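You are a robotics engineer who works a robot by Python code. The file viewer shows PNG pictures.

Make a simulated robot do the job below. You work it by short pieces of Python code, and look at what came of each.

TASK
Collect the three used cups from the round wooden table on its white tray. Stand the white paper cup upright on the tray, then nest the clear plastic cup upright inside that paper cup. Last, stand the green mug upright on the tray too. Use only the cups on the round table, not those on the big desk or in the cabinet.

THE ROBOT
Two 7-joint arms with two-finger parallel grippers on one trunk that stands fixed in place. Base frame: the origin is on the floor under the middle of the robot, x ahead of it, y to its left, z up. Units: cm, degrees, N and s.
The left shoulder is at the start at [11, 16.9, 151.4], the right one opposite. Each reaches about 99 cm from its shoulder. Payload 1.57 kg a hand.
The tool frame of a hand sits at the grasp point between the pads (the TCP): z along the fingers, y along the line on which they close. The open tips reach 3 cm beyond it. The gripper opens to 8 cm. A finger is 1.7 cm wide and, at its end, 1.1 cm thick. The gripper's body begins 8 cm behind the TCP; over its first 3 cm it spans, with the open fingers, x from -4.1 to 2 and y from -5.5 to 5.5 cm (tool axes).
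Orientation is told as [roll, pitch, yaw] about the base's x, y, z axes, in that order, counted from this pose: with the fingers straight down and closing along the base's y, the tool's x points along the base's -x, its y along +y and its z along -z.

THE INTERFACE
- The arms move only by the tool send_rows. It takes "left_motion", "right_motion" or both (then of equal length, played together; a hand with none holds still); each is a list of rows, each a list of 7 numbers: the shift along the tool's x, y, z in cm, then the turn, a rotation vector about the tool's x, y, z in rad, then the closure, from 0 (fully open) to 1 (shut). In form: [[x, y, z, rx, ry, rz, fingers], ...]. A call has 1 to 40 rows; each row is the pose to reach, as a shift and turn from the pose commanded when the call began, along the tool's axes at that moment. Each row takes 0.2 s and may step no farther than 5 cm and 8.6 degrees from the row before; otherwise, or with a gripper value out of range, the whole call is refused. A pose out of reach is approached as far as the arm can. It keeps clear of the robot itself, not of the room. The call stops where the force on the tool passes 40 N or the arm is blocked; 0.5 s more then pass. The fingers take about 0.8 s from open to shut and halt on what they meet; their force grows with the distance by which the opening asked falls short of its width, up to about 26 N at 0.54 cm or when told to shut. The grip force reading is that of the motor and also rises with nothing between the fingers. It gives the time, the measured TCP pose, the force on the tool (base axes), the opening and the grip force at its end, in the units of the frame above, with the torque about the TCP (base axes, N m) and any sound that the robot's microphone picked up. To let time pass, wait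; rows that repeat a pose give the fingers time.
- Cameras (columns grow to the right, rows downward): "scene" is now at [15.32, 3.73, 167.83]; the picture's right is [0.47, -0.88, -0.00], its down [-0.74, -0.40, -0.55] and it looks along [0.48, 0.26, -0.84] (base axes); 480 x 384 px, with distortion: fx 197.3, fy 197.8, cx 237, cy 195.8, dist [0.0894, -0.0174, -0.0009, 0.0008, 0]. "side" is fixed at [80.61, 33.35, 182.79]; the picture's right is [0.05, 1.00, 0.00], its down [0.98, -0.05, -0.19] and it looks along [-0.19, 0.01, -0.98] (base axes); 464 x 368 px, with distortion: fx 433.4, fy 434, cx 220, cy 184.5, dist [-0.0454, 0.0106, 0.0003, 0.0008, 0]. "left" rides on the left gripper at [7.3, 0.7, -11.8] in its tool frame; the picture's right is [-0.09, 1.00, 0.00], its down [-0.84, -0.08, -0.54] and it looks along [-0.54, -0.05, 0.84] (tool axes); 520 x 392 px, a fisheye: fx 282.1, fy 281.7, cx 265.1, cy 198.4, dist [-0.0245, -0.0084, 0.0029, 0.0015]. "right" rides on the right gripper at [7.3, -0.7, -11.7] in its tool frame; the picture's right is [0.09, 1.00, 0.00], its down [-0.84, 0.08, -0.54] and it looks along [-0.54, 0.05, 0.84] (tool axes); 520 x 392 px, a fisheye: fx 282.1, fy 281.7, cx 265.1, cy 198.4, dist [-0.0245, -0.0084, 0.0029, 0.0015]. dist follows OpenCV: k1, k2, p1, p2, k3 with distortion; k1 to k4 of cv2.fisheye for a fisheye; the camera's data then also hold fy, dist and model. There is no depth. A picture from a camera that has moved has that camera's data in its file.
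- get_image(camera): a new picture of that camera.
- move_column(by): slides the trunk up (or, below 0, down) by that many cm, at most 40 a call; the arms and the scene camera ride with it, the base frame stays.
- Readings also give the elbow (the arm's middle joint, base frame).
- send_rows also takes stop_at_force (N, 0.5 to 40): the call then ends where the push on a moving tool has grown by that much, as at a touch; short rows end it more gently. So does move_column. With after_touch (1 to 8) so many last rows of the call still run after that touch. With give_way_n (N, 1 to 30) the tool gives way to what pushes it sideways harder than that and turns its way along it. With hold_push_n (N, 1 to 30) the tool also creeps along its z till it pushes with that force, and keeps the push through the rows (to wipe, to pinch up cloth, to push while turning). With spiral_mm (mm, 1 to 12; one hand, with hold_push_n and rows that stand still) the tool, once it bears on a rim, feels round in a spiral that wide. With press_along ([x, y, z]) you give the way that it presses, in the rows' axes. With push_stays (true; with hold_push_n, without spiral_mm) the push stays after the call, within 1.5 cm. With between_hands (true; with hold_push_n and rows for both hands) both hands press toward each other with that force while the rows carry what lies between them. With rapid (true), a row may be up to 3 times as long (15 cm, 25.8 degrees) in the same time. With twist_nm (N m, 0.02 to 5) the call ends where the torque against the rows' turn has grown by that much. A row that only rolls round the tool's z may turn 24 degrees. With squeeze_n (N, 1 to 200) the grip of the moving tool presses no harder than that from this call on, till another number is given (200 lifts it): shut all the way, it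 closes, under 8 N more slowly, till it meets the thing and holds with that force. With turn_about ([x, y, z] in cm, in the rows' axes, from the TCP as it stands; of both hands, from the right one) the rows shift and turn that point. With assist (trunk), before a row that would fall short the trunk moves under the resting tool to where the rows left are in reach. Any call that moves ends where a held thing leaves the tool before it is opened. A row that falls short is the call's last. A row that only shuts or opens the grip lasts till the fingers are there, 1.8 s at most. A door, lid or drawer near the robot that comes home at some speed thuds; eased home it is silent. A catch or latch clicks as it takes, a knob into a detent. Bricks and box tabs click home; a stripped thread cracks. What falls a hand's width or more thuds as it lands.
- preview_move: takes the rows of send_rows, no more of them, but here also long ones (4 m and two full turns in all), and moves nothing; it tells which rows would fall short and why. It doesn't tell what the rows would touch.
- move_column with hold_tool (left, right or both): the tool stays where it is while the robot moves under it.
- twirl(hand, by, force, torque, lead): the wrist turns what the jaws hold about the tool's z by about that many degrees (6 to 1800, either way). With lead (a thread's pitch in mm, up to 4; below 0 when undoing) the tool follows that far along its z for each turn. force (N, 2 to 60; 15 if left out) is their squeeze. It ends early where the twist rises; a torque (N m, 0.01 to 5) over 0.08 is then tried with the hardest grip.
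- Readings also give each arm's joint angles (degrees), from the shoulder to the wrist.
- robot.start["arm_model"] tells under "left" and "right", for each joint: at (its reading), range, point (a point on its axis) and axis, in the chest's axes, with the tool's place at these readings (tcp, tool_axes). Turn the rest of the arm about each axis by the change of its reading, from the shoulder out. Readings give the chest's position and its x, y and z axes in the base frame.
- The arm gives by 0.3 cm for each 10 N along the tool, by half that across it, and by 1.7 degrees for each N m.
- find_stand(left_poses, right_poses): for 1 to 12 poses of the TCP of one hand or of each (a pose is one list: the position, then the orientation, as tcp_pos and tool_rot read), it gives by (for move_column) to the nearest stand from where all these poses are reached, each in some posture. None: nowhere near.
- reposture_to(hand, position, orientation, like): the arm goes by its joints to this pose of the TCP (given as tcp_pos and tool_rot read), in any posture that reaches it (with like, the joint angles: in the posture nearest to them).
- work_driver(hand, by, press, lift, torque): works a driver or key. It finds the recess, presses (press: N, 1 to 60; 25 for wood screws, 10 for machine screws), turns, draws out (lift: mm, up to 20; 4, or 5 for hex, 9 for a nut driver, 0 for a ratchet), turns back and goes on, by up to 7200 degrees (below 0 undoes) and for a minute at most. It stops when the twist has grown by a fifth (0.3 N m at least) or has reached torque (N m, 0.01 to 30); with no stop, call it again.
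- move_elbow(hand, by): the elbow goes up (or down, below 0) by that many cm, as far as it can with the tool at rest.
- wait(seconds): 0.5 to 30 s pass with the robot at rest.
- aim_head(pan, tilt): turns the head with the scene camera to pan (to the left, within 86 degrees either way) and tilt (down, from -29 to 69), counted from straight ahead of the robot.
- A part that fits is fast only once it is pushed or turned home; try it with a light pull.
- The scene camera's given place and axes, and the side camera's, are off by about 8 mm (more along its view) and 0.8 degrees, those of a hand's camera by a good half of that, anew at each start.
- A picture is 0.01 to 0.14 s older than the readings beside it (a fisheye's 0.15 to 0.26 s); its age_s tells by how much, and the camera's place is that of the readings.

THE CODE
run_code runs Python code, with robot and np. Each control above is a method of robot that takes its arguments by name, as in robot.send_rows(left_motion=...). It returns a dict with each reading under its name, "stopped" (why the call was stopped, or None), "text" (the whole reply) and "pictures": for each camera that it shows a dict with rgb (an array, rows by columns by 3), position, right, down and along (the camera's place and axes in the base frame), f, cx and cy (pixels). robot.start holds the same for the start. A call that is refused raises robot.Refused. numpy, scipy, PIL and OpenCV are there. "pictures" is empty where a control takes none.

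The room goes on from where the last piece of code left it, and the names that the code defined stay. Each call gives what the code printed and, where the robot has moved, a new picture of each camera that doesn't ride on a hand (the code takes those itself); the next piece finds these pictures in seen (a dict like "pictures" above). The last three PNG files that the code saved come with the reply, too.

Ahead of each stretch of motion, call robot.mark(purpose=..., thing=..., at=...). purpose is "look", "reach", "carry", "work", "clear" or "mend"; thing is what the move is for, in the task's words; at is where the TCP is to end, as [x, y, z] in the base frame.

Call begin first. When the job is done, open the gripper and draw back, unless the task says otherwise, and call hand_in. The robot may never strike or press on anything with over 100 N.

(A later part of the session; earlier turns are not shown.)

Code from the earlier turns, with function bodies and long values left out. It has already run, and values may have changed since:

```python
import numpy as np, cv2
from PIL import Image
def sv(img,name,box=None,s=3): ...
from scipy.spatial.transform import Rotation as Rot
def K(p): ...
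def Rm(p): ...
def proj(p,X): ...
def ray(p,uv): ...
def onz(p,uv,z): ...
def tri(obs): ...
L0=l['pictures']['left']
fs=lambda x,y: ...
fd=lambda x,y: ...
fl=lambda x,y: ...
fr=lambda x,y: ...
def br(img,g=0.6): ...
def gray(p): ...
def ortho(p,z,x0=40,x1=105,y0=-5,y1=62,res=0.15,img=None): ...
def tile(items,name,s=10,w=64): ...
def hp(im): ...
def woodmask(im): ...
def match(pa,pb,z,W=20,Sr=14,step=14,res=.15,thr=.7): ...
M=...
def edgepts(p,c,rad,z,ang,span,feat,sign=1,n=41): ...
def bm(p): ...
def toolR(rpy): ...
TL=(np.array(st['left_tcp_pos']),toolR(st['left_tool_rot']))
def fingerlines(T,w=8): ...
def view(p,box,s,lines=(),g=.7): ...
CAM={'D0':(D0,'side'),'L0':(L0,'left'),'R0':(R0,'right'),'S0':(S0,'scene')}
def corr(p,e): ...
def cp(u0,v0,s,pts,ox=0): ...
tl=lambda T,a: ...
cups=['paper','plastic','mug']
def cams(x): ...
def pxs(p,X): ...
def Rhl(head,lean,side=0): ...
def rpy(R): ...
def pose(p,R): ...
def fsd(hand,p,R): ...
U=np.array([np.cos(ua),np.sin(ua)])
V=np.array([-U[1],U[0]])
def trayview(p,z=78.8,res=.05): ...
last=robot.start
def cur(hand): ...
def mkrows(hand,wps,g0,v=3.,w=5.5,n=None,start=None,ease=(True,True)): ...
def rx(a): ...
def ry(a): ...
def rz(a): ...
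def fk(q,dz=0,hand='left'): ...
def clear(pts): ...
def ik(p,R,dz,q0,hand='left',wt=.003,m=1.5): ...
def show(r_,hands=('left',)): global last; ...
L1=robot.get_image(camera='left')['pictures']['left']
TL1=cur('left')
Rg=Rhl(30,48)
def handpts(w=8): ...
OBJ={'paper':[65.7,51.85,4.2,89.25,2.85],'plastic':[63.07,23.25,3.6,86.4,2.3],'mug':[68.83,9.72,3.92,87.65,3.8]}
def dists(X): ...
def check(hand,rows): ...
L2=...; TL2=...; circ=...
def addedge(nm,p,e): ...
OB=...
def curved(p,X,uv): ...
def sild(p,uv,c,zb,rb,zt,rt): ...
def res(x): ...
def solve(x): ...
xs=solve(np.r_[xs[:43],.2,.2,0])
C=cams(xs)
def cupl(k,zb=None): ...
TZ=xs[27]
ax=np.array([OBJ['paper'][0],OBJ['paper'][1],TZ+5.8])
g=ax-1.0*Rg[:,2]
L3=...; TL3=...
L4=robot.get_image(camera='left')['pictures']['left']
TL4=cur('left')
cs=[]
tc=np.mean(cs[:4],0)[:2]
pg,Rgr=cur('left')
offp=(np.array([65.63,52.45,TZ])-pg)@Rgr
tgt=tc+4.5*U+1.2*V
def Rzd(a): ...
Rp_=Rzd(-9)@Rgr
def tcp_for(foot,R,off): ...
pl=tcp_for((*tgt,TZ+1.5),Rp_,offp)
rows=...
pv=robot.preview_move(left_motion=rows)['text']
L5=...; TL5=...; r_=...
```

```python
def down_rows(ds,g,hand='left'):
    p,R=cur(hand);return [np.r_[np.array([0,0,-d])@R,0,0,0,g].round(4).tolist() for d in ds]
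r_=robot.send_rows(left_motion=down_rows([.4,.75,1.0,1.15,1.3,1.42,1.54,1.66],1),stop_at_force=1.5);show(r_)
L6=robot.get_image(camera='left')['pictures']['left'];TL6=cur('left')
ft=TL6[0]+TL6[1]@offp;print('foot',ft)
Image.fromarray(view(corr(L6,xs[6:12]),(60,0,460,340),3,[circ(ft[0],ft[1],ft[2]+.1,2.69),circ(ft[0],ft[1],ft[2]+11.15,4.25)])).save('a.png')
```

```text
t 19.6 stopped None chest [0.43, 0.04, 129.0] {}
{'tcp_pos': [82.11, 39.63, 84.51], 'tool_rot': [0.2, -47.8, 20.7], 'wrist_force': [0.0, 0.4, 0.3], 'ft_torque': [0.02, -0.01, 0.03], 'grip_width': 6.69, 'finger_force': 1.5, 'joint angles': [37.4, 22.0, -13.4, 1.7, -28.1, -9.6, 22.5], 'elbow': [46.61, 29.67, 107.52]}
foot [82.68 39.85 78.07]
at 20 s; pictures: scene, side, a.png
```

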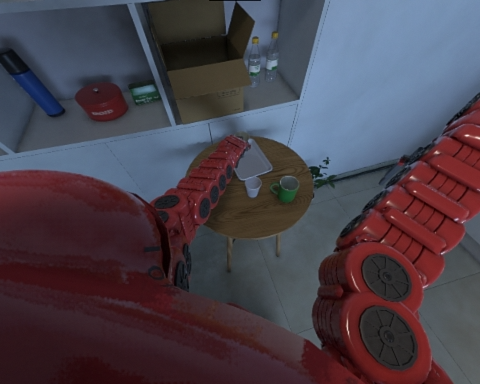

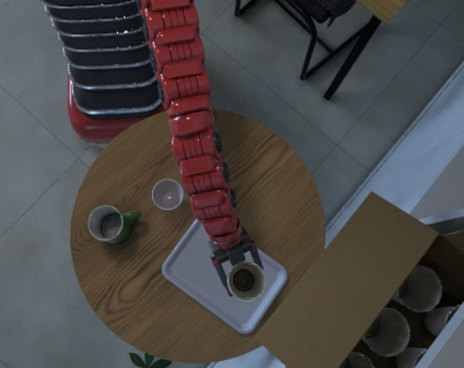

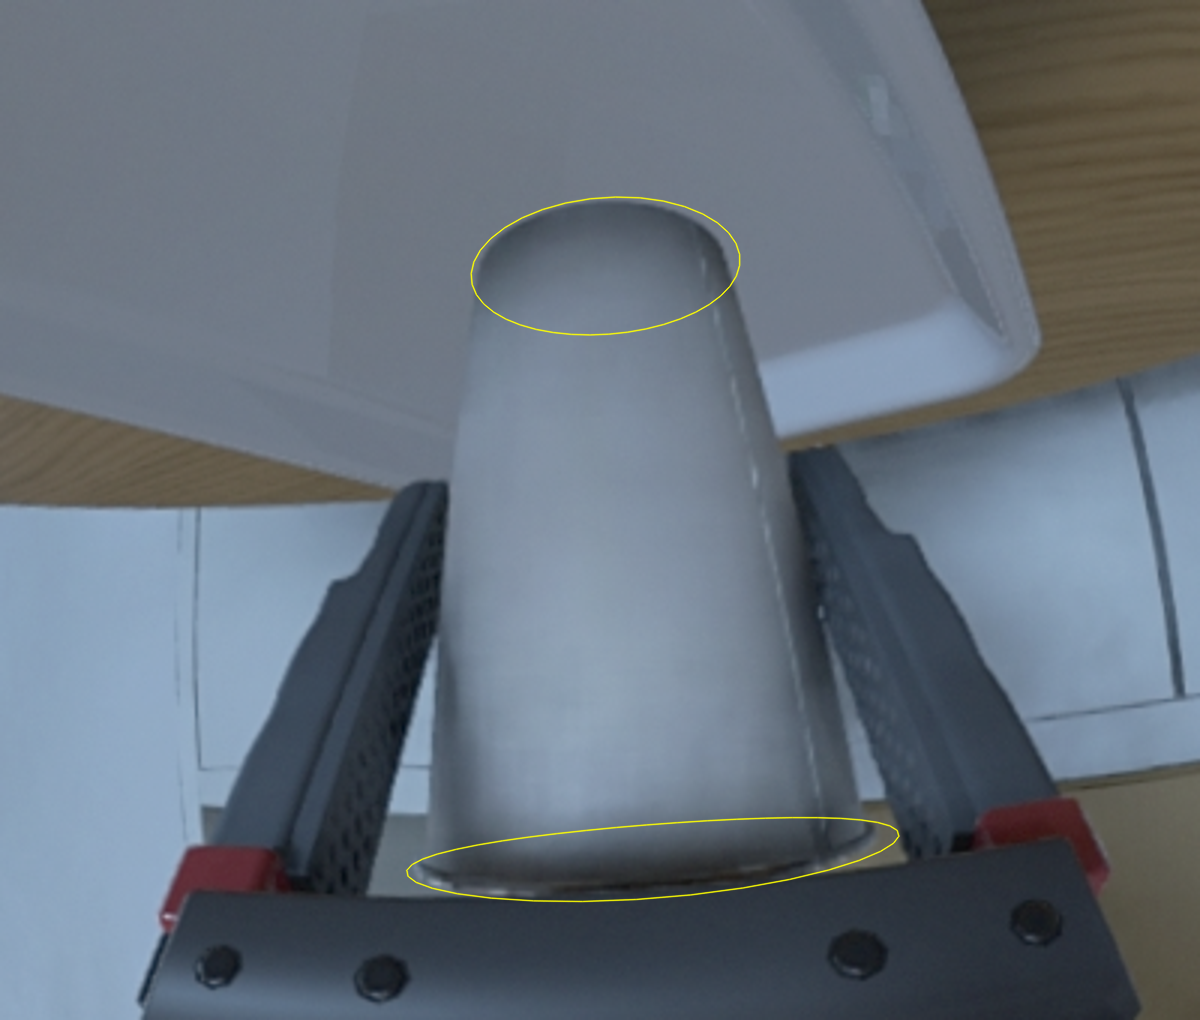

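```python
OBJ['paper']=[82.68,39.8,4.25,89.4,2.69]
p,R=cur('left')
Rc=Rhl(10,40);lip=np.array([OBJ['plastic'][0],OBJ['plastic'][1],OBJ['plastic'][3]-.1]);gc=lip-Rc@np.array([-.15,0,1.9]);prec=gc-6*Rc[:,2]
back=p-8.5*R[:,2]
rows1=[[0,0,0,0,0,0,0]]+mkrows('left',[(back,R,0,1.8),((67,31,94),Rhl(15,43),0,2.8),((60.3,24.8,93.6),Rhl(11,40),0,2.5),(prec,Rc,0,2)],0)
print(gc,prec,len(rows1),check('left',rows1));pv=robot.preview_move(left_motion=rows1)['text'];print(pv)
```

```text
[61.67 23.33 87.55] [57.87 22.66 92.15] 18 {'paper': (0.0, 3), 'plastic': (3.6, 16), 'mug': (7.7, 17), 'flap': (14.5, 3), 'table': (3.6, 0)}
every row is in reach
at 20 s; pictures: scene, side
```

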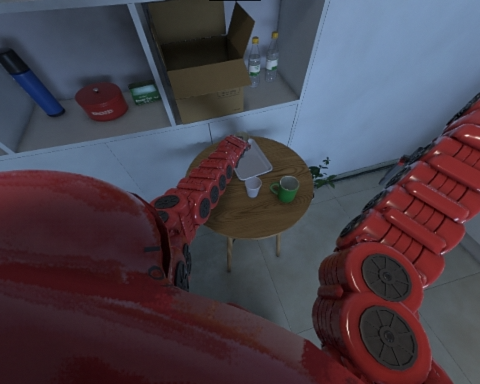

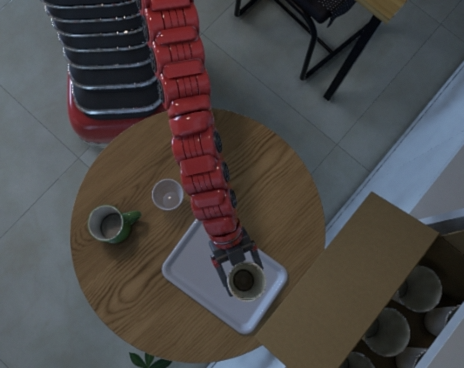

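```python
back=p-7.5*R[:,2]
rows1=[[0,0,0,0,0,0,0]]+[[0,0,-d,0,0,0,0] for d in (.5,1.7,3.5,5.7,7.5)]
print(check('left',rows1))
robot.mark(purpose='clear',thing='white paper cup',at=back.round(1).tolist())
r_=robot.send_rows(left_motion=rows1);show(r_)
L7=robot.get_image(camera='left')['pictures']['left'];TL7=cur('left')
rows=mkrows('left',[((68,31.5,93.3),Rhl(15,43),0,2.8),((60.3,24.8,93.4),Rhl(11,40),0,2.5),(prec,Rc,0,2)],0)
ck=check('left',rows);pv=robot.preview_move(left_motion=rows)['text'];print(ck,pv)
if pv.startswith('every') and r_['stopped'] is None and min(v[0] for v in ck.values())>.8:
    robot.mark(purpose='reach',thing='clear plastic cup',at=gc.round(1).tolist())
    r_=robot.send_rows(left_motion=rows);show(r_)
    L8=robot.get_image(camera='left')['pictures']['left'];TL8=cur('left')
    Image.fromarray(view(corr(L8,xs[6:12]),(160,30,400,260),5,cupl('plastic')+fingerlines(TL8))).save('b.png')
    sv(br(L8['rgb'],.7),'c.png',None,2.5)
Image.fromarray(view(corr(L7,xs[6:12]),(160,0,400,260),4.5,cupl('paper',78.35)+fingerlines(TL7))).save('a.png')
```

```text
{'paper': (0.3, 3), 'plastic': (4.6, 5), 'mug': (16.5, 5), 'flap': (15.1, 2), 'table': (3.6, 0)}
t 22.4 stopped None chest [0.46, 0.06, 128.7] {}
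{'tcp_pos': [76.9, 37.53, 89.38], 'tool_rot': [0.2, -47.9, 20.7], 'wrist_force': [-0.6, 0.6, 0.8], 'ft_torque': [0.0, 0.0, 0.02], 'grip_width': 7.97, 'finger_force': 0.0, 'joint angles': [52.2, 12.8, -27.3, 13.1, -40.1, -18.2, -1.0], 'elbow': [41.62, 23.52, 104.58]}
{'paper': (1.4, 0), 'plastic': (3.6, 11), 'mug': (7.7, 12), 'flap': (15.4, 0), 'table': (8.7, 0)} every row is in reach
t 26.0 stopped None chest [0.4, 0.02, 128.86] {}
{'tcp_pos': [57.98, 22.76, 92.17], 'tool_rot': [0.1, -40.2, 10.0], 'wrist_force': [1.2, 0.3, 0.7], 'ft_torque': [-0.01, -0.01, -0.01], 'grip_width': 7.97, 'finger_force': 0.0, 'joint angles': [1.7, 4.0, -28.7, 36.1, -52.4, -30.9, -37.4], 'elbow': [30.12, 5.97, 104.12]}
at 26 s; pictures: scene, side, b.png, c.png, a.png
```

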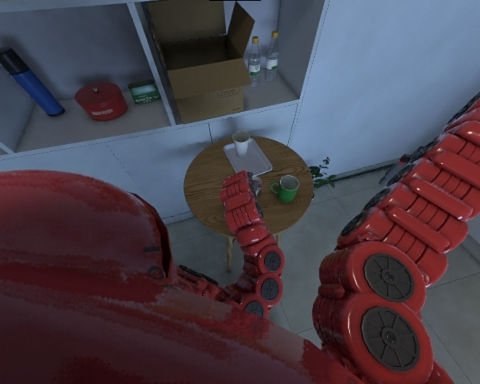

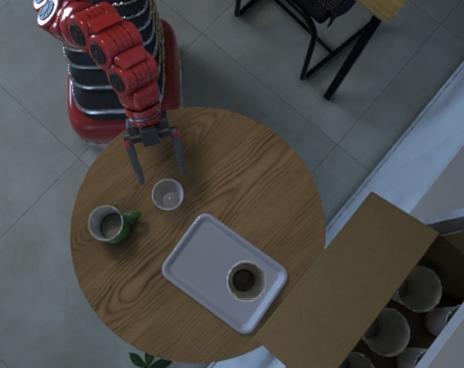

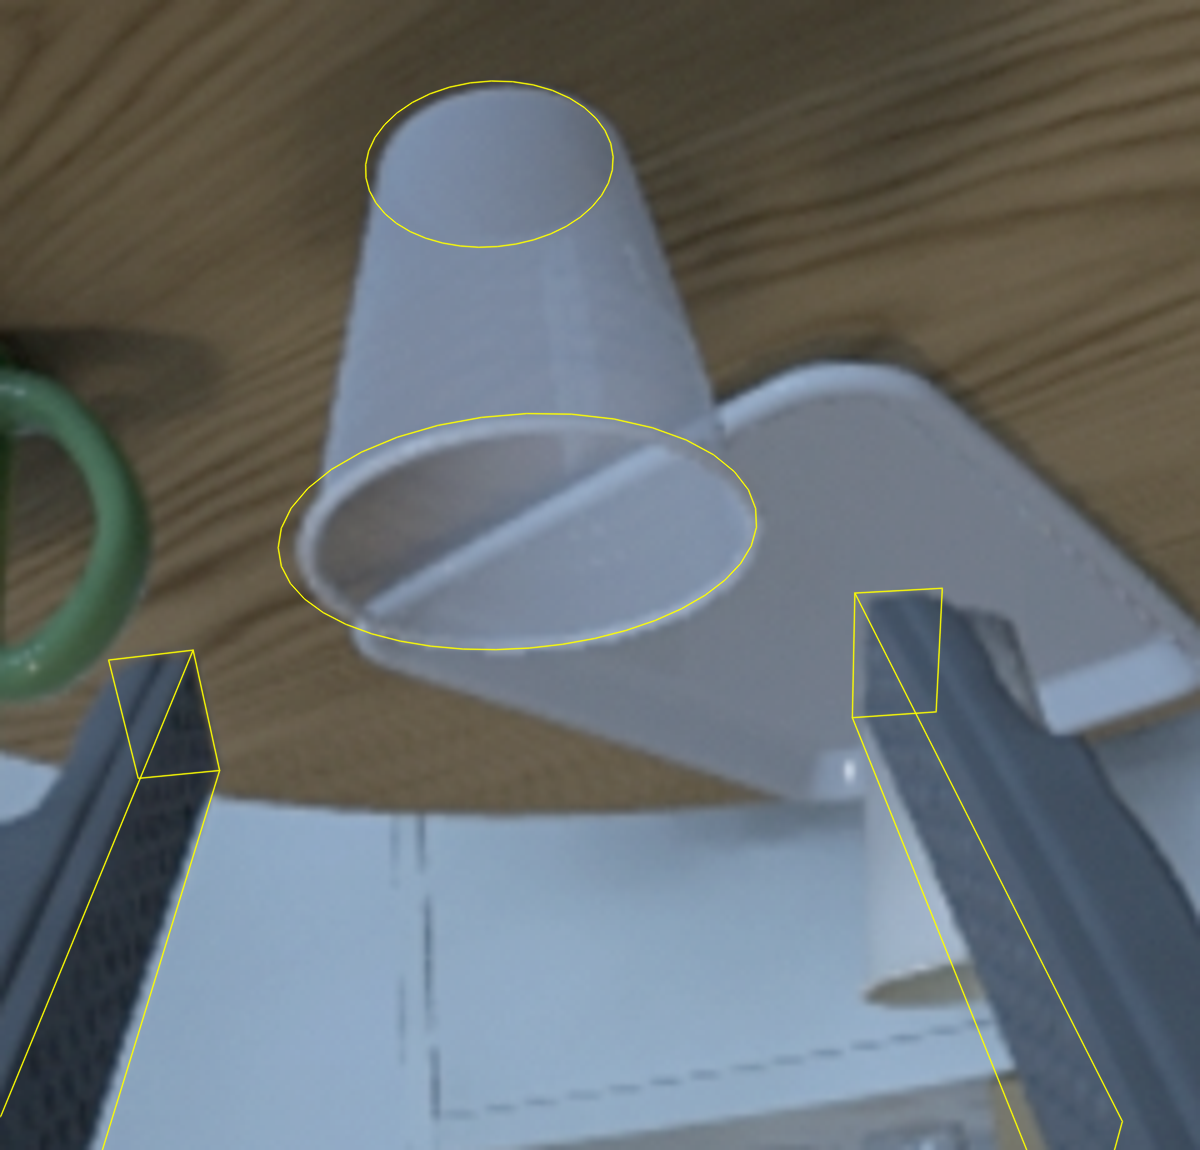

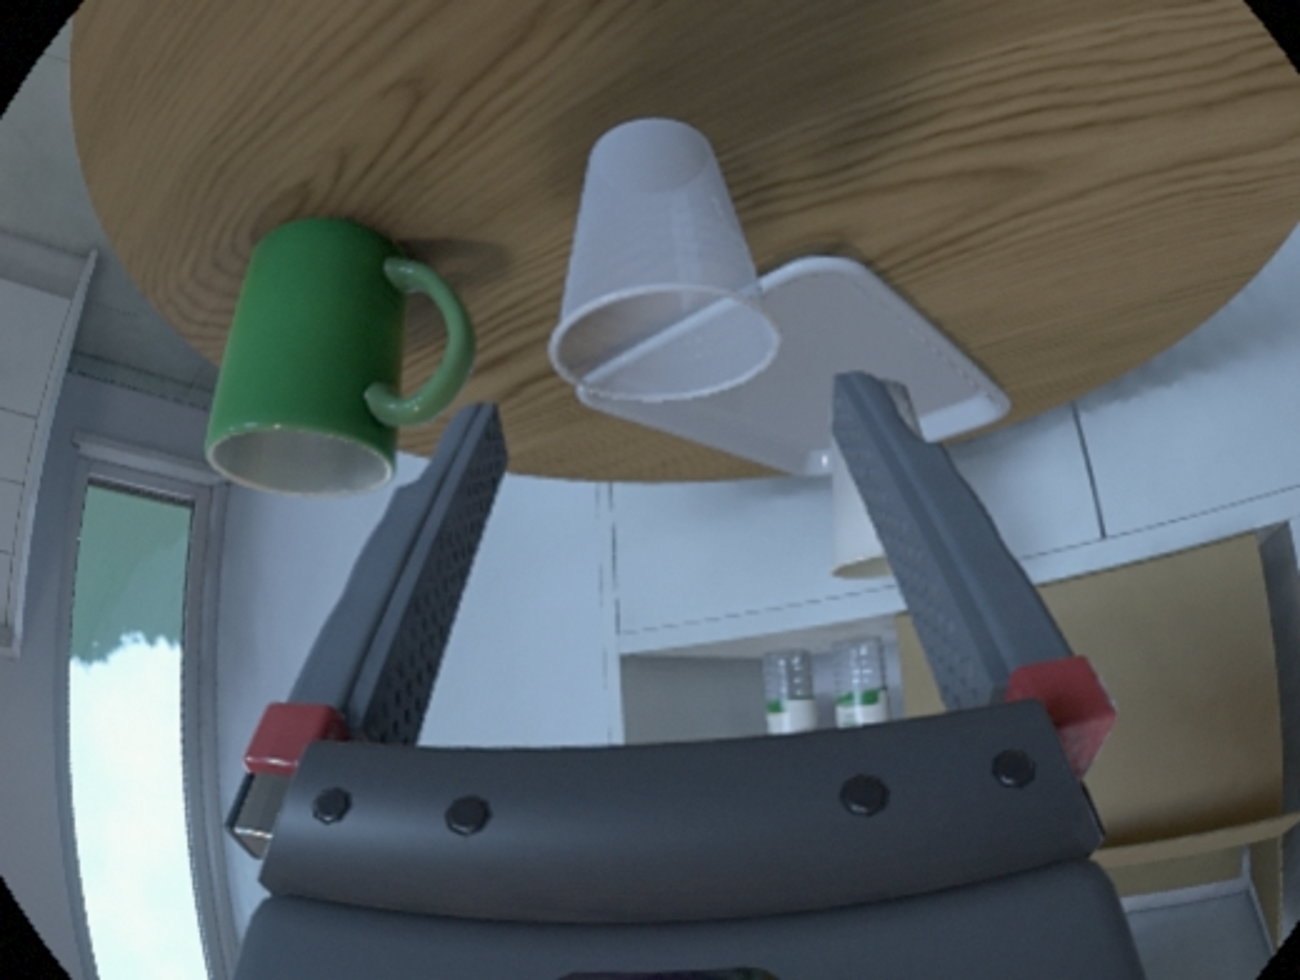

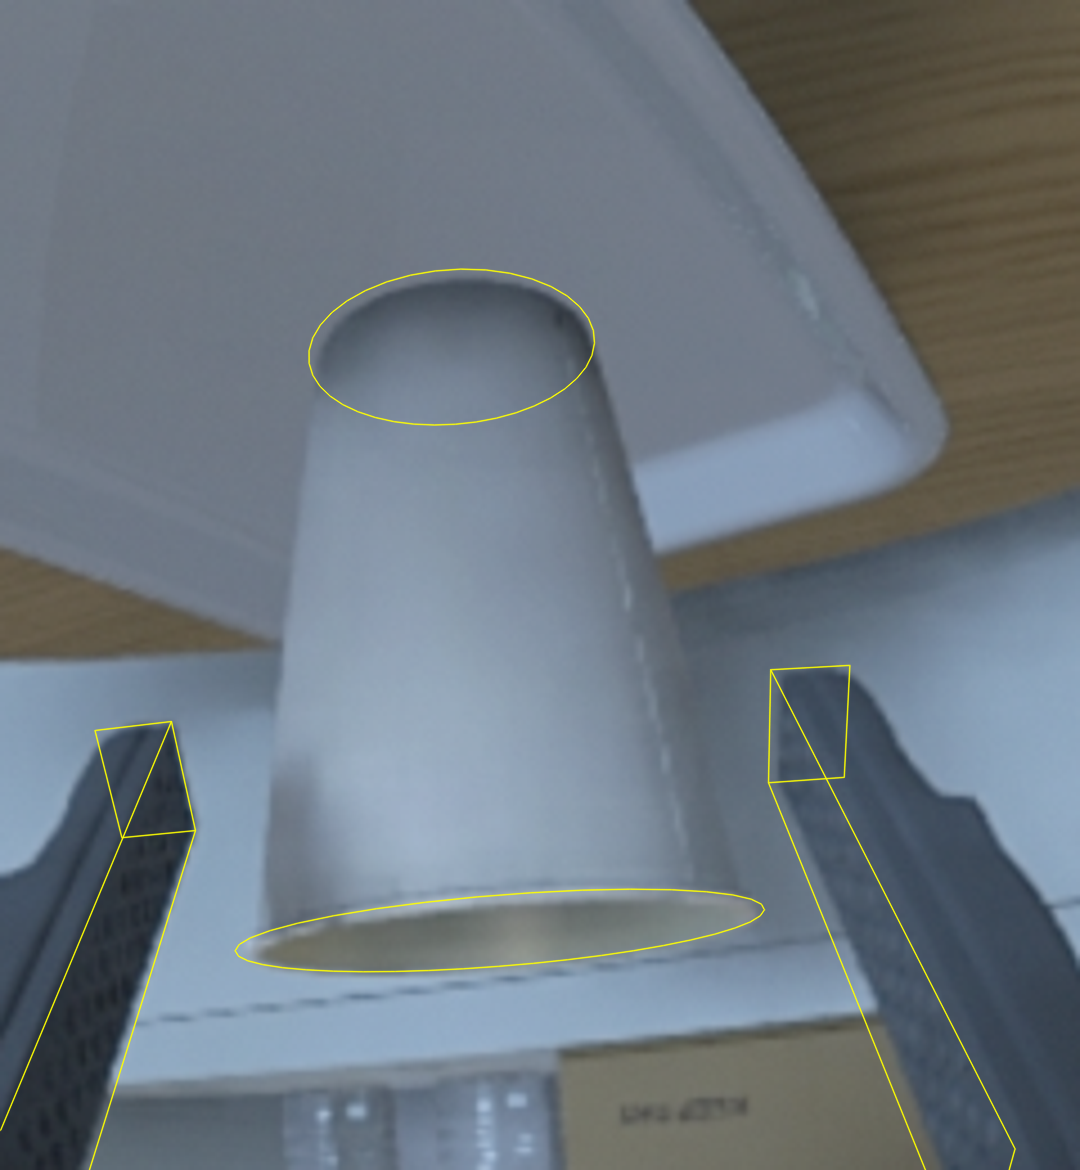

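```python
D8=seen['side'];S8=seen['scene']
mp=[];mr=[]
for p_,T in [(L0,TL),(L1,TL1),(L2,TL2),(L3,TL3),(L4,TL4),(L5,TL5),(L6,TL6),(L7,TL7),(L8,TL8)]:
    mp.append((p_['position']-T[0])@T[1]);mr.append(Rm(p_)@T[1]);print(mp[-1],np.degrees(Rot.from_matrix(mr[-1]@mr[0].T).as_rotvec()))
MP=np.mean(mp,0);MR=Rot.from_matrix(np.array(mr)).mean().as_matrix();print(MP)
def toolfromcam(p_):
    R=Rm(p_).T@MR;R=Rot.from_matrix(R).as_matrix();return p_['position']-R@MP,R
CAM['L8']=(L8,'left');M[('D0','L8')]=[]
OB+=[('plastic','rim','L8',cp(160,30,5,[(294,545),(320,605),(400,640),(500,654),(620,637),(715,592),(760,525),(735,465),(650,425),(540,417),(420,436),(335,480)])),
('plastic','bot','L8',cp(160,30,5,[(385,150),(420,108),(500,84),(570,93),(612,125)])),
('plastic','sil','L8',cp(160,30,5,[(368,225),(340,370),(640,195),(700,360)])),
('mug','rim','L8',cp(0,0,2.5,[(205,453),(222,474),(270,491),(325,498),(375,491),(397,476)])),
('mug','bot','L8',cp(0,0,2.5,[(255,247),(285,225),(330,218),(375,229)])),
('mug','sil','L8',cp(0,0,2.5,[(243,290),(220,375),(404,330)]))]
xs=solve(xs);C=cams(xs)
for i,k in enumerate(cups):
    if k!='paper': OBJ[k]=list(xs[28+5*i:33+5*i])
T8=toolfromcam(L8);print(T8[0],TL8[0])
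Image.fromarray(view(C['L8'],(60,30,400,260),4,cupl('plastic')+cupl('mug')+fingerlines(T8))).save('a.png')
Image.fromarray(view(corr(D8,xs[:6]),(205,245,290,320),10,cupl('paper',78.35))).save('b.png')
```

```text
[  7.31   0.71 -11.67] [ 0.  0. -0.]
[  7.23   0.59 -11.68] [ 0.16 -0.07 -0.03]
[  7.2    0.59 -11.7 ] [ 0.12 -0.06 -0.02]
[  7.36   0.44 -11.87] [ 0.22 -0.2   0.06]
[  7.27   0.66 -11.77] [0.29 0.11 0.1 ]
[  7.43   0.69 -11.8 ] [0.09 0.14 0.12]
[  7.34   0.61 -11.69] [0.33 0.04 0.  ]
[  7.2    0.8  -11.69] [ 0.03 -0.01 -0.01]
[  7.27   0.8  -11.77] [ 0.17 -0.03 -0.02]
[  7.29   0.66 -11.74]
[[-0.42 -0.24  0.52  0.04 -0.96 -0.18]
 [-0.4   0.12 -0.65  0.06 -0.68 -0.2 ]
 [ 0.12 -0.45 -0.77  0.63  0.22 -0.34]
 [-0.   -0.02  0.44 -0.27  1.14 -0.62]]
table [70.06 29.74 30.7  78.12] [0.11 0.09 0.07 0.08]
[[65.66 52.51  4.26 89.27  2.72]
 [62.99 23.68  3.61 86.34  2.25]
 [68.84 10.03  3.95 87.5   3.67]] [0.25 0.26 0.04]
[[0.1  0.08 0.04 0.06 0.05]
 [0.07 0.06 0.03 0.06 0.06]
 [0.07 0.06 0.03 0.08 0.07]]
0.33180015069961444
[57.95 22.9  92.21] [57.98 22.76 92.17]
at 26 s; pictures: a.png, b.png
```

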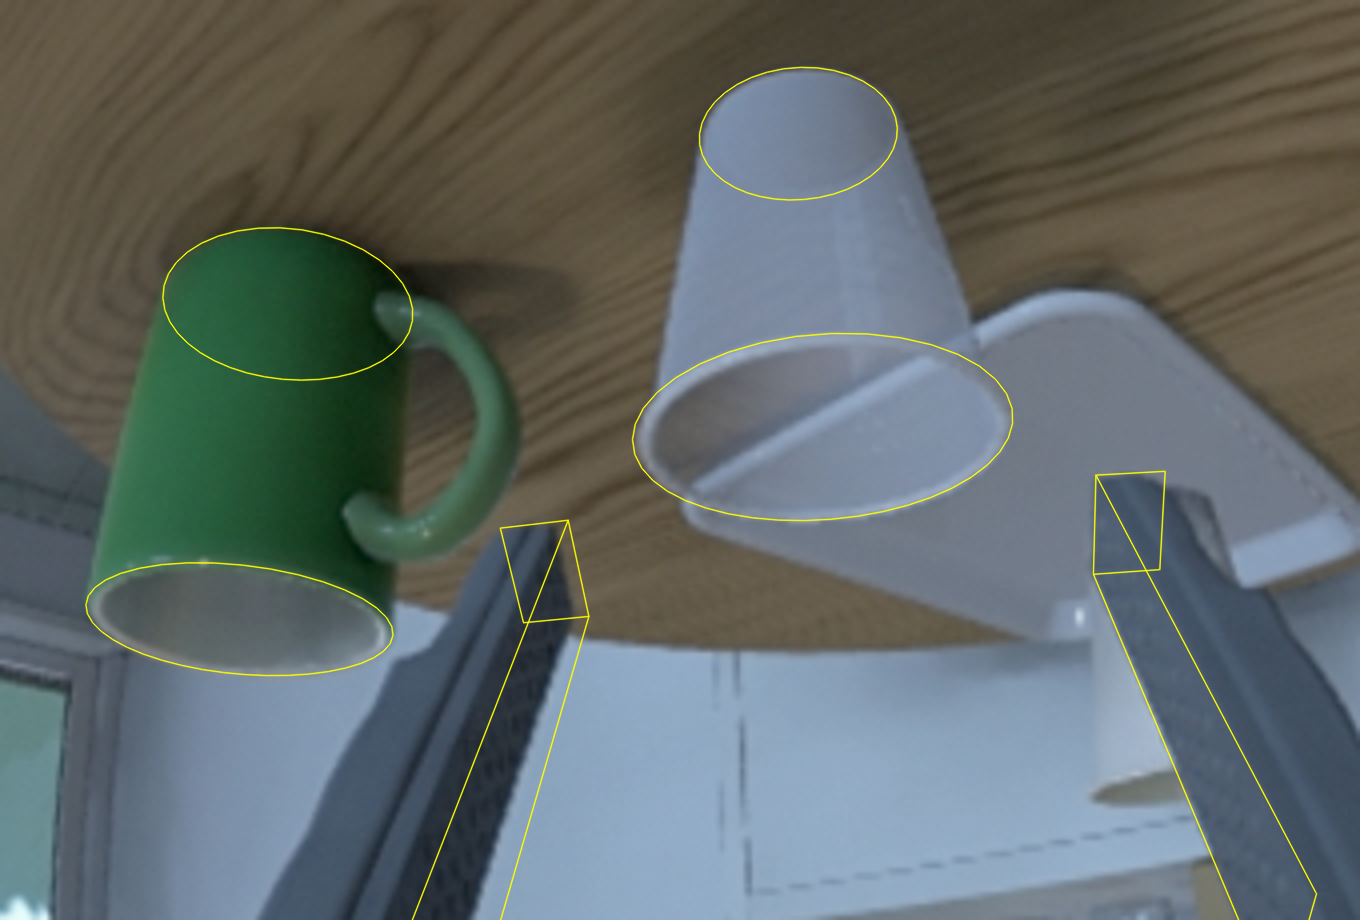

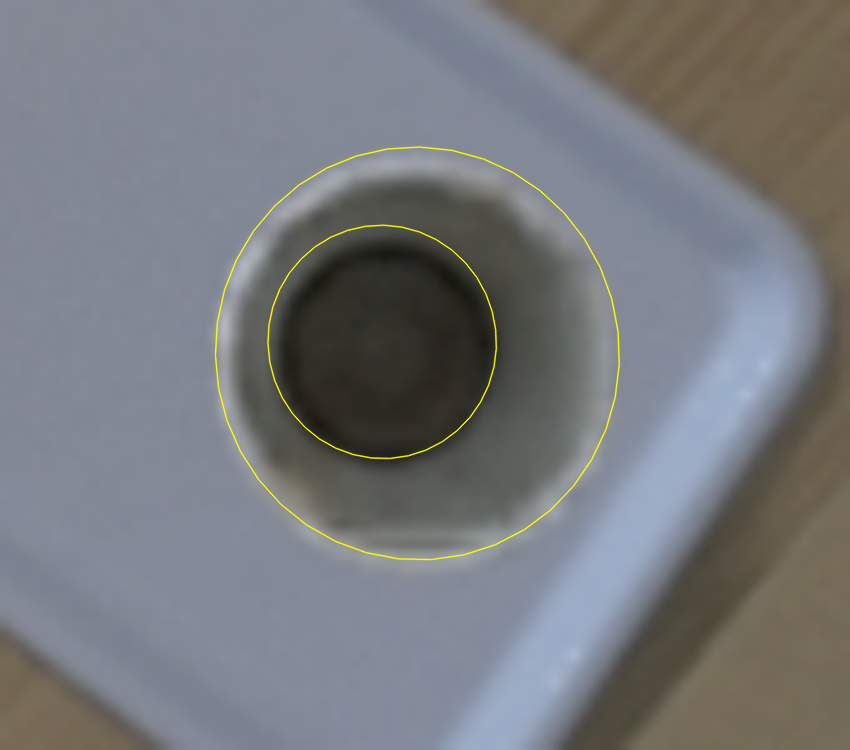

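```python
TZ=xs[27]
lip=np.array([OBJ['plastic'][0],OBJ['plastic'][1],OBJ['plastic'][3]-.15]);gc=lip-Rc@np.array([-.2,0,1.8])
stp=((T8[0]+TL8[0])/2,TL8[1])
rows=mkrows('left',[(gc,Rc,0,1.3)],0,start=stp)
print(gc,len(rows),check('left',rows));pv=robot.preview_move(left_motion=rows)['text'];print(pv)
if pv.startswith('every'):
    robot.mark(purpose='reach',thing='clear plastic cup',at=gc.round(1).tolist())
    r_=robot.send_rows(left_motion=rows);show(r_)
    L9=robot.get_image(camera='left')['pictures']['left'];TL9=cur('left');T9=toolfromcam(L9)
    print('lip in tool',(lip-TL9[0])@TL9[1],(lip-T9[0])@T9[1])
    Image.fromarray(view(corr(L9,xs[6:12]),(140,30,400,260),4.5,cupl('plastic')+fingerlines(T9))).save('a.png')
```

```text
[61.7  23.46 87.44] 8 {'paper': (18.5, 7), 'plastic': (0.3, 5), 'mug': (5.6, 7), 'flap': (31.9, 7), 'table': (6.3, 7)}
every row is in reach
t 27.9 stopped None chest [0.4, -0.07, 128.92] {}
{'tcp_pos': [61.46, 23.35, 87.44], 'tool_rot': [0.1, -40.1, 10.1], 'wrist_force': [-0.7, 0.5, -0.3], 'ft_torque': [-0.01, 0.01, 0.01], 'grip_width': 7.97, 'finger_force': 0.1, 'joint angles': [14.8, 2.8, -28.7, 31.0, -44.1, -27.0, -32.6], 'elbow': [31.12, 8.13, 101.74]}
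lip in tool [-0.39  0.06  1.96] [-0.39  0.04  1.77]
at 28 s; pictures: scene, side, a.png
```

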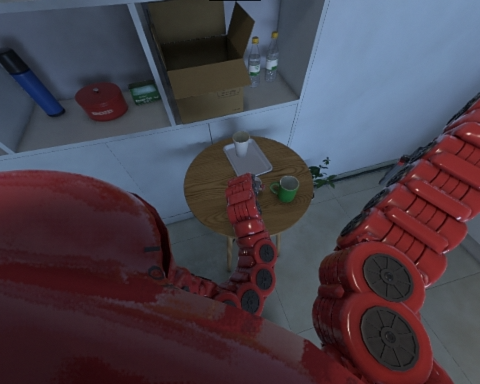

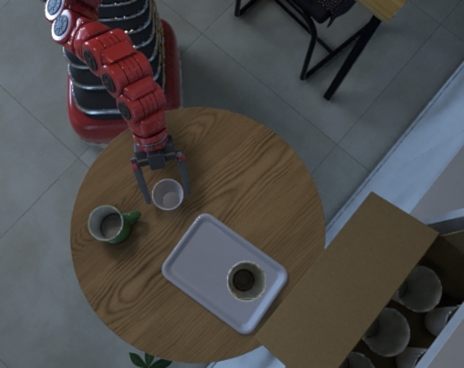

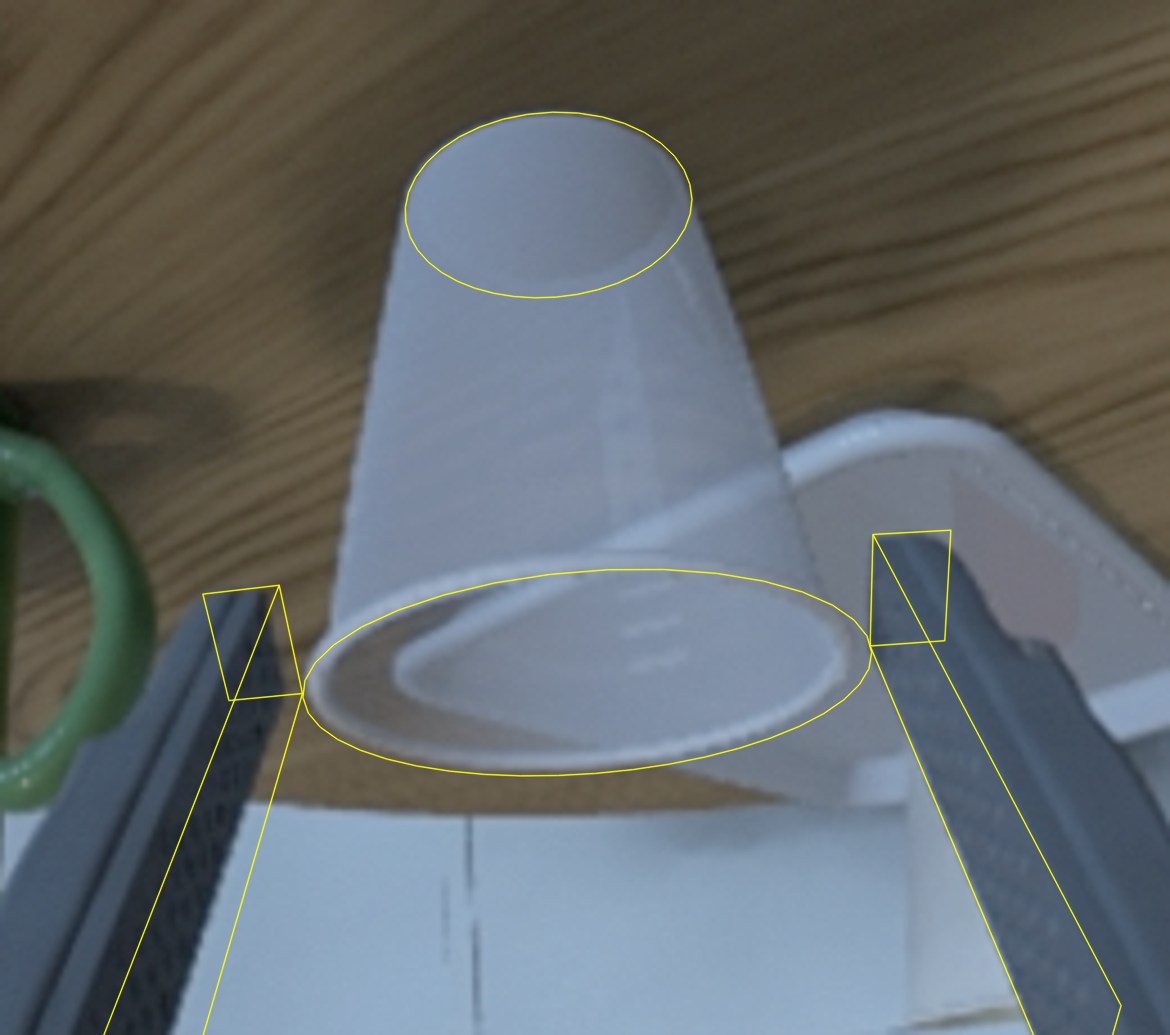

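```python
r_=robot.send_rows(left_motion=[[0,0,0,0,0,0,1]],squeeze_n=3);show(r_)
L10=robot.get_image(camera='left')['pictures']['left'];TL10=cur('left');T10=toolfromcam(L10)
Image.fromarray(view(corr(L10,xs[6:12]),(140,30,400,260),4.5,cupl('plastic')+fingerlines(T10,last['left_grip_width']))).save('a.png')
```

```text
t 29.2 stopped None chest [0.38, -0.07, 128.92] {}
{'tcp_pos': [61.51, 23.32, 87.44], 'tool_rot': [0.1, -39.9, 10.1], 'wrist_force': [1.0, 0.6, 0.3], 'mean force': [0.17, 0.0, 0.01], 'ft_torque': [0.03, -0.03, -0.01], 'grip_width': 6.64, 'finger_force': 3.7, 'joint angles': [14.9, 2.9, -28.7, 30.9, -44.3, -27.1, -32.3], 'elbow': [31.06, 8.06, 101.96]}
at 29 s; pictures: scene, side, a.png
```

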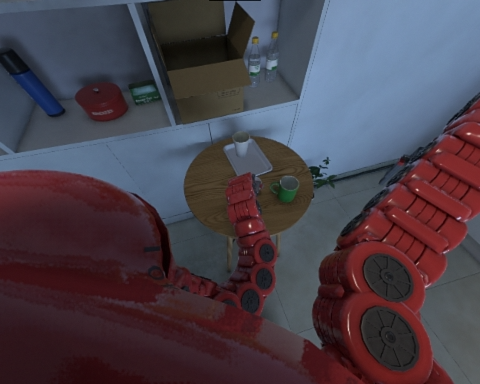

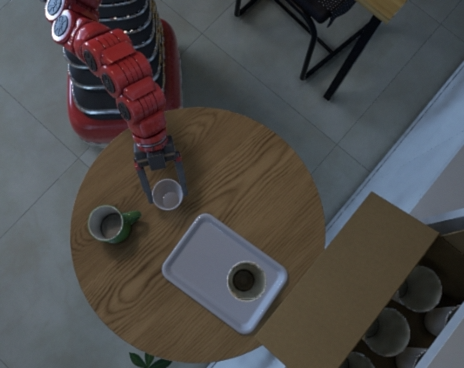

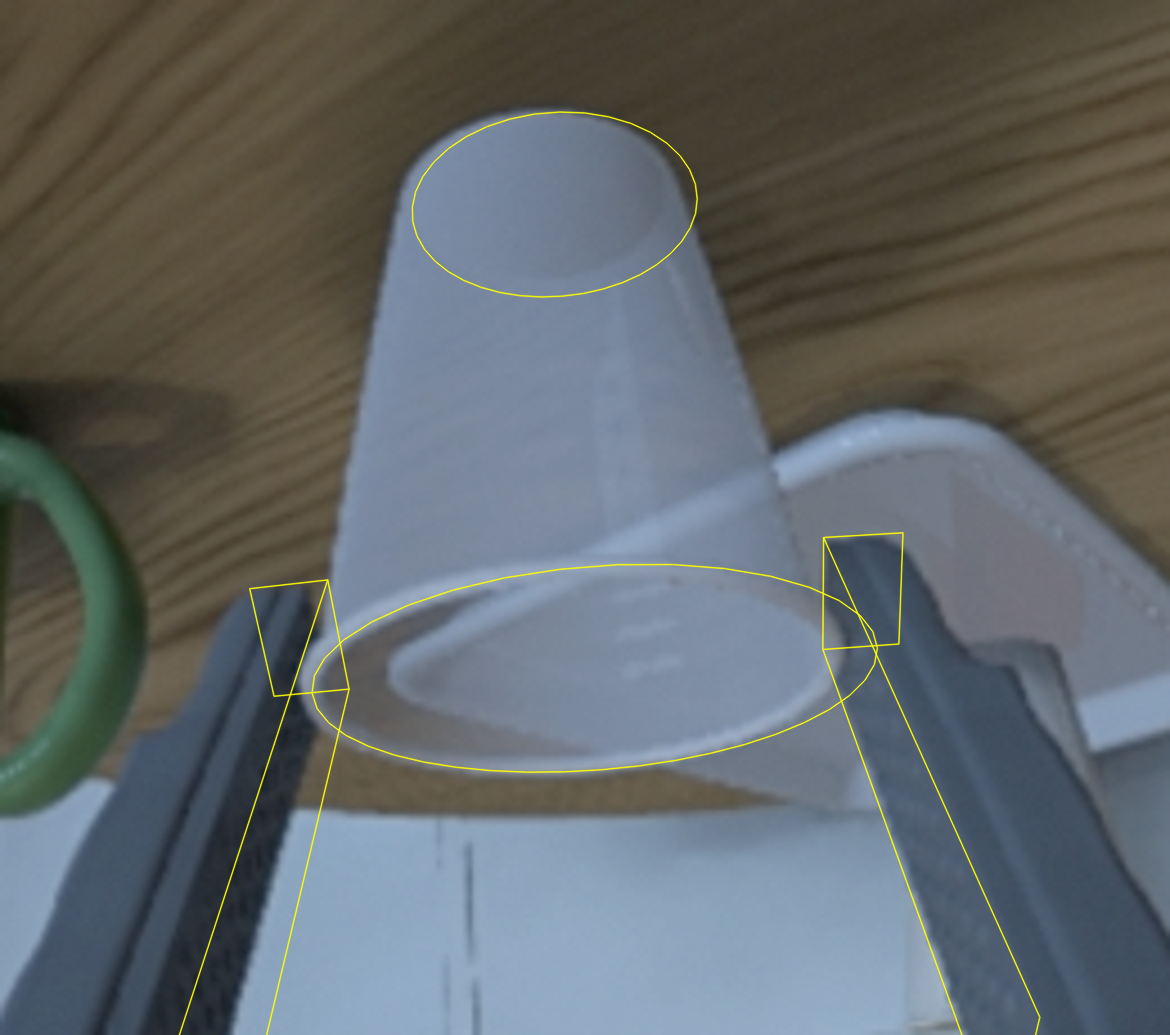

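```python
pg,Rgr=cur('left')
lipT=np.array([-.35,0,1.85]);HP=lip[2]-TZ
footT=lipT+np.array([0,0,-HP])@Rgr
OBJ['paper']=[82.8,39.8,4.25,89.4,2.7]
Rn=Rzd(10)@Rgr
pn=tcp_for((82.8,39.8,90.6),Rn,footT)
plast=OBJ.pop('plastic')
rows=mkrows('left',[(pg+[.8,.6,4.0],Rgr,1,1.6),(pg+[7.5,6,10.5],Rzd(4)@Rgr,1,2.6),(pn+[-5,-4.2,.6],Rzd(8.5)@Rgr,1,2.6),(pn,Rn,1,1.8)],1)
def cupclear(rows,footT,r):
    p0,R0_=cur('left');o=[]
    for a in rows:
        R=R0_@Rot.from_rotvec(a[3:6]).as_matrix();f=p0+R0_@np.array(a[:3])+R@footT;o.append(dists(circ(f[0],f[1],f[2],r))['paper'])
    return np.round(o,1)
print(pn,len(rows),check('left',[a[:6]+[.15] for a in rows]),cupclear(rows,footT,2.3));pv=robot.preview_move(left_motion=rows)['text'];print(pv)
```

```text
[81.43 39.3  99.87] 17 {'paper': (7.6, 16), 'mug': (6.2, 0), 'flap': (5.3, 16), 'table': (6.6, 0)} [20.6 20.4 19.8 19.  17.4 15.1 12.5  9.9  7.4  5.   2.8  1.8  1.8  1.7  1.5  1.3  1.2]
every row is in reach
at 29 s; pictures: scene, side
```

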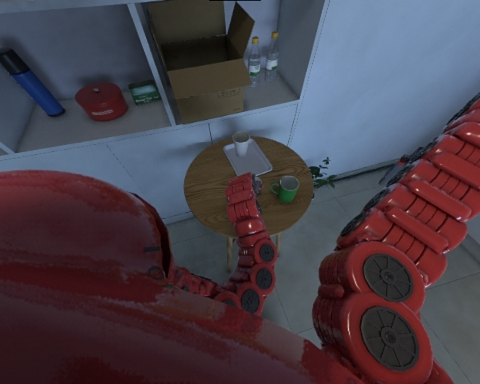

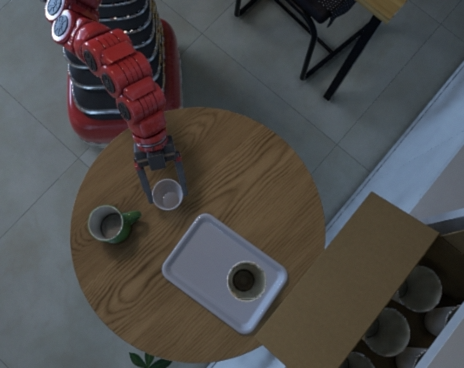

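```python
pn=tcp_for((82.8,39.8,90.8),Rn,footT)
rows=mkrows('left',[(pg+[.8,.6,4.0],Rgr,1,1.6),(pg+[7.3,5.8,11],Rzd(4)@Rgr,1,2.6),(pn+[-5,-4.2,.9],Rzd(8.5)@Rgr,1,2.6),(pn,Rn,1,1.8)],1)
pv=robot.preview_move(left_motion=rows)['text'];print(pv)
if pv.startswith('every'):
    robot.mark(purpose='carry',thing='clear plastic cup',at=(pn-[0,0,7.5]).round(1).tolist())
    r_=robot.send_rows(left_motion=rows);show(r_)
    L11=robot.get_image(camera='left')['pictures']['left'];TL11=cur('left');T11=toolfromcam(L11)
    D11=robot.get_image(camera='side')['pictures']['side']
    f=T11[0]+T11[1]@footT;print('foot',f,TL11[0]+TL11[1]@footT)
    pc=[circ(*f,2.25),circ(f[0],f[1],f[2]+HP,3.52)]
    Image.fromarray(view(corr(L11,xs[6:12]),(140,0,400,240),4.5,cupl('paper',78.35)+pc)).save('a.png')
    Image.fromarray(view(corr(D11,xs[:6]),(205,235,290,320),10,cupl('paper',78.35)[:1]+pc)).save('b.png')
    Image.fromarray(view(L11,(180,0,360,240),4.5)).save('c.png')
```

```text
every row is in reach
t 33.9 stopped None chest [0.5, 0.14, 128.97] {}
{'tcp_pos': [81.47, 39.32, 100.08], 'tool_rot': [-0.3, -39.7, 20.0], 'wrist_force': [0.2, 0.7, 0.4], 'ft_torque': [0.01, 0.03, -0.01], 'grip_width': 6.67, 'finger_force': 0.9, 'joint angles': [44.0, 23.9, -19.5, 8.8, -18.2, -23.6, 9.2], 'elbow': [47.45, 29.84, 115.99]}
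foot [83.01 39.78 90.67] [82.83 39.76 90.81]
at 34 s; pictures: scene, side, a.png, b.png, c.png
```

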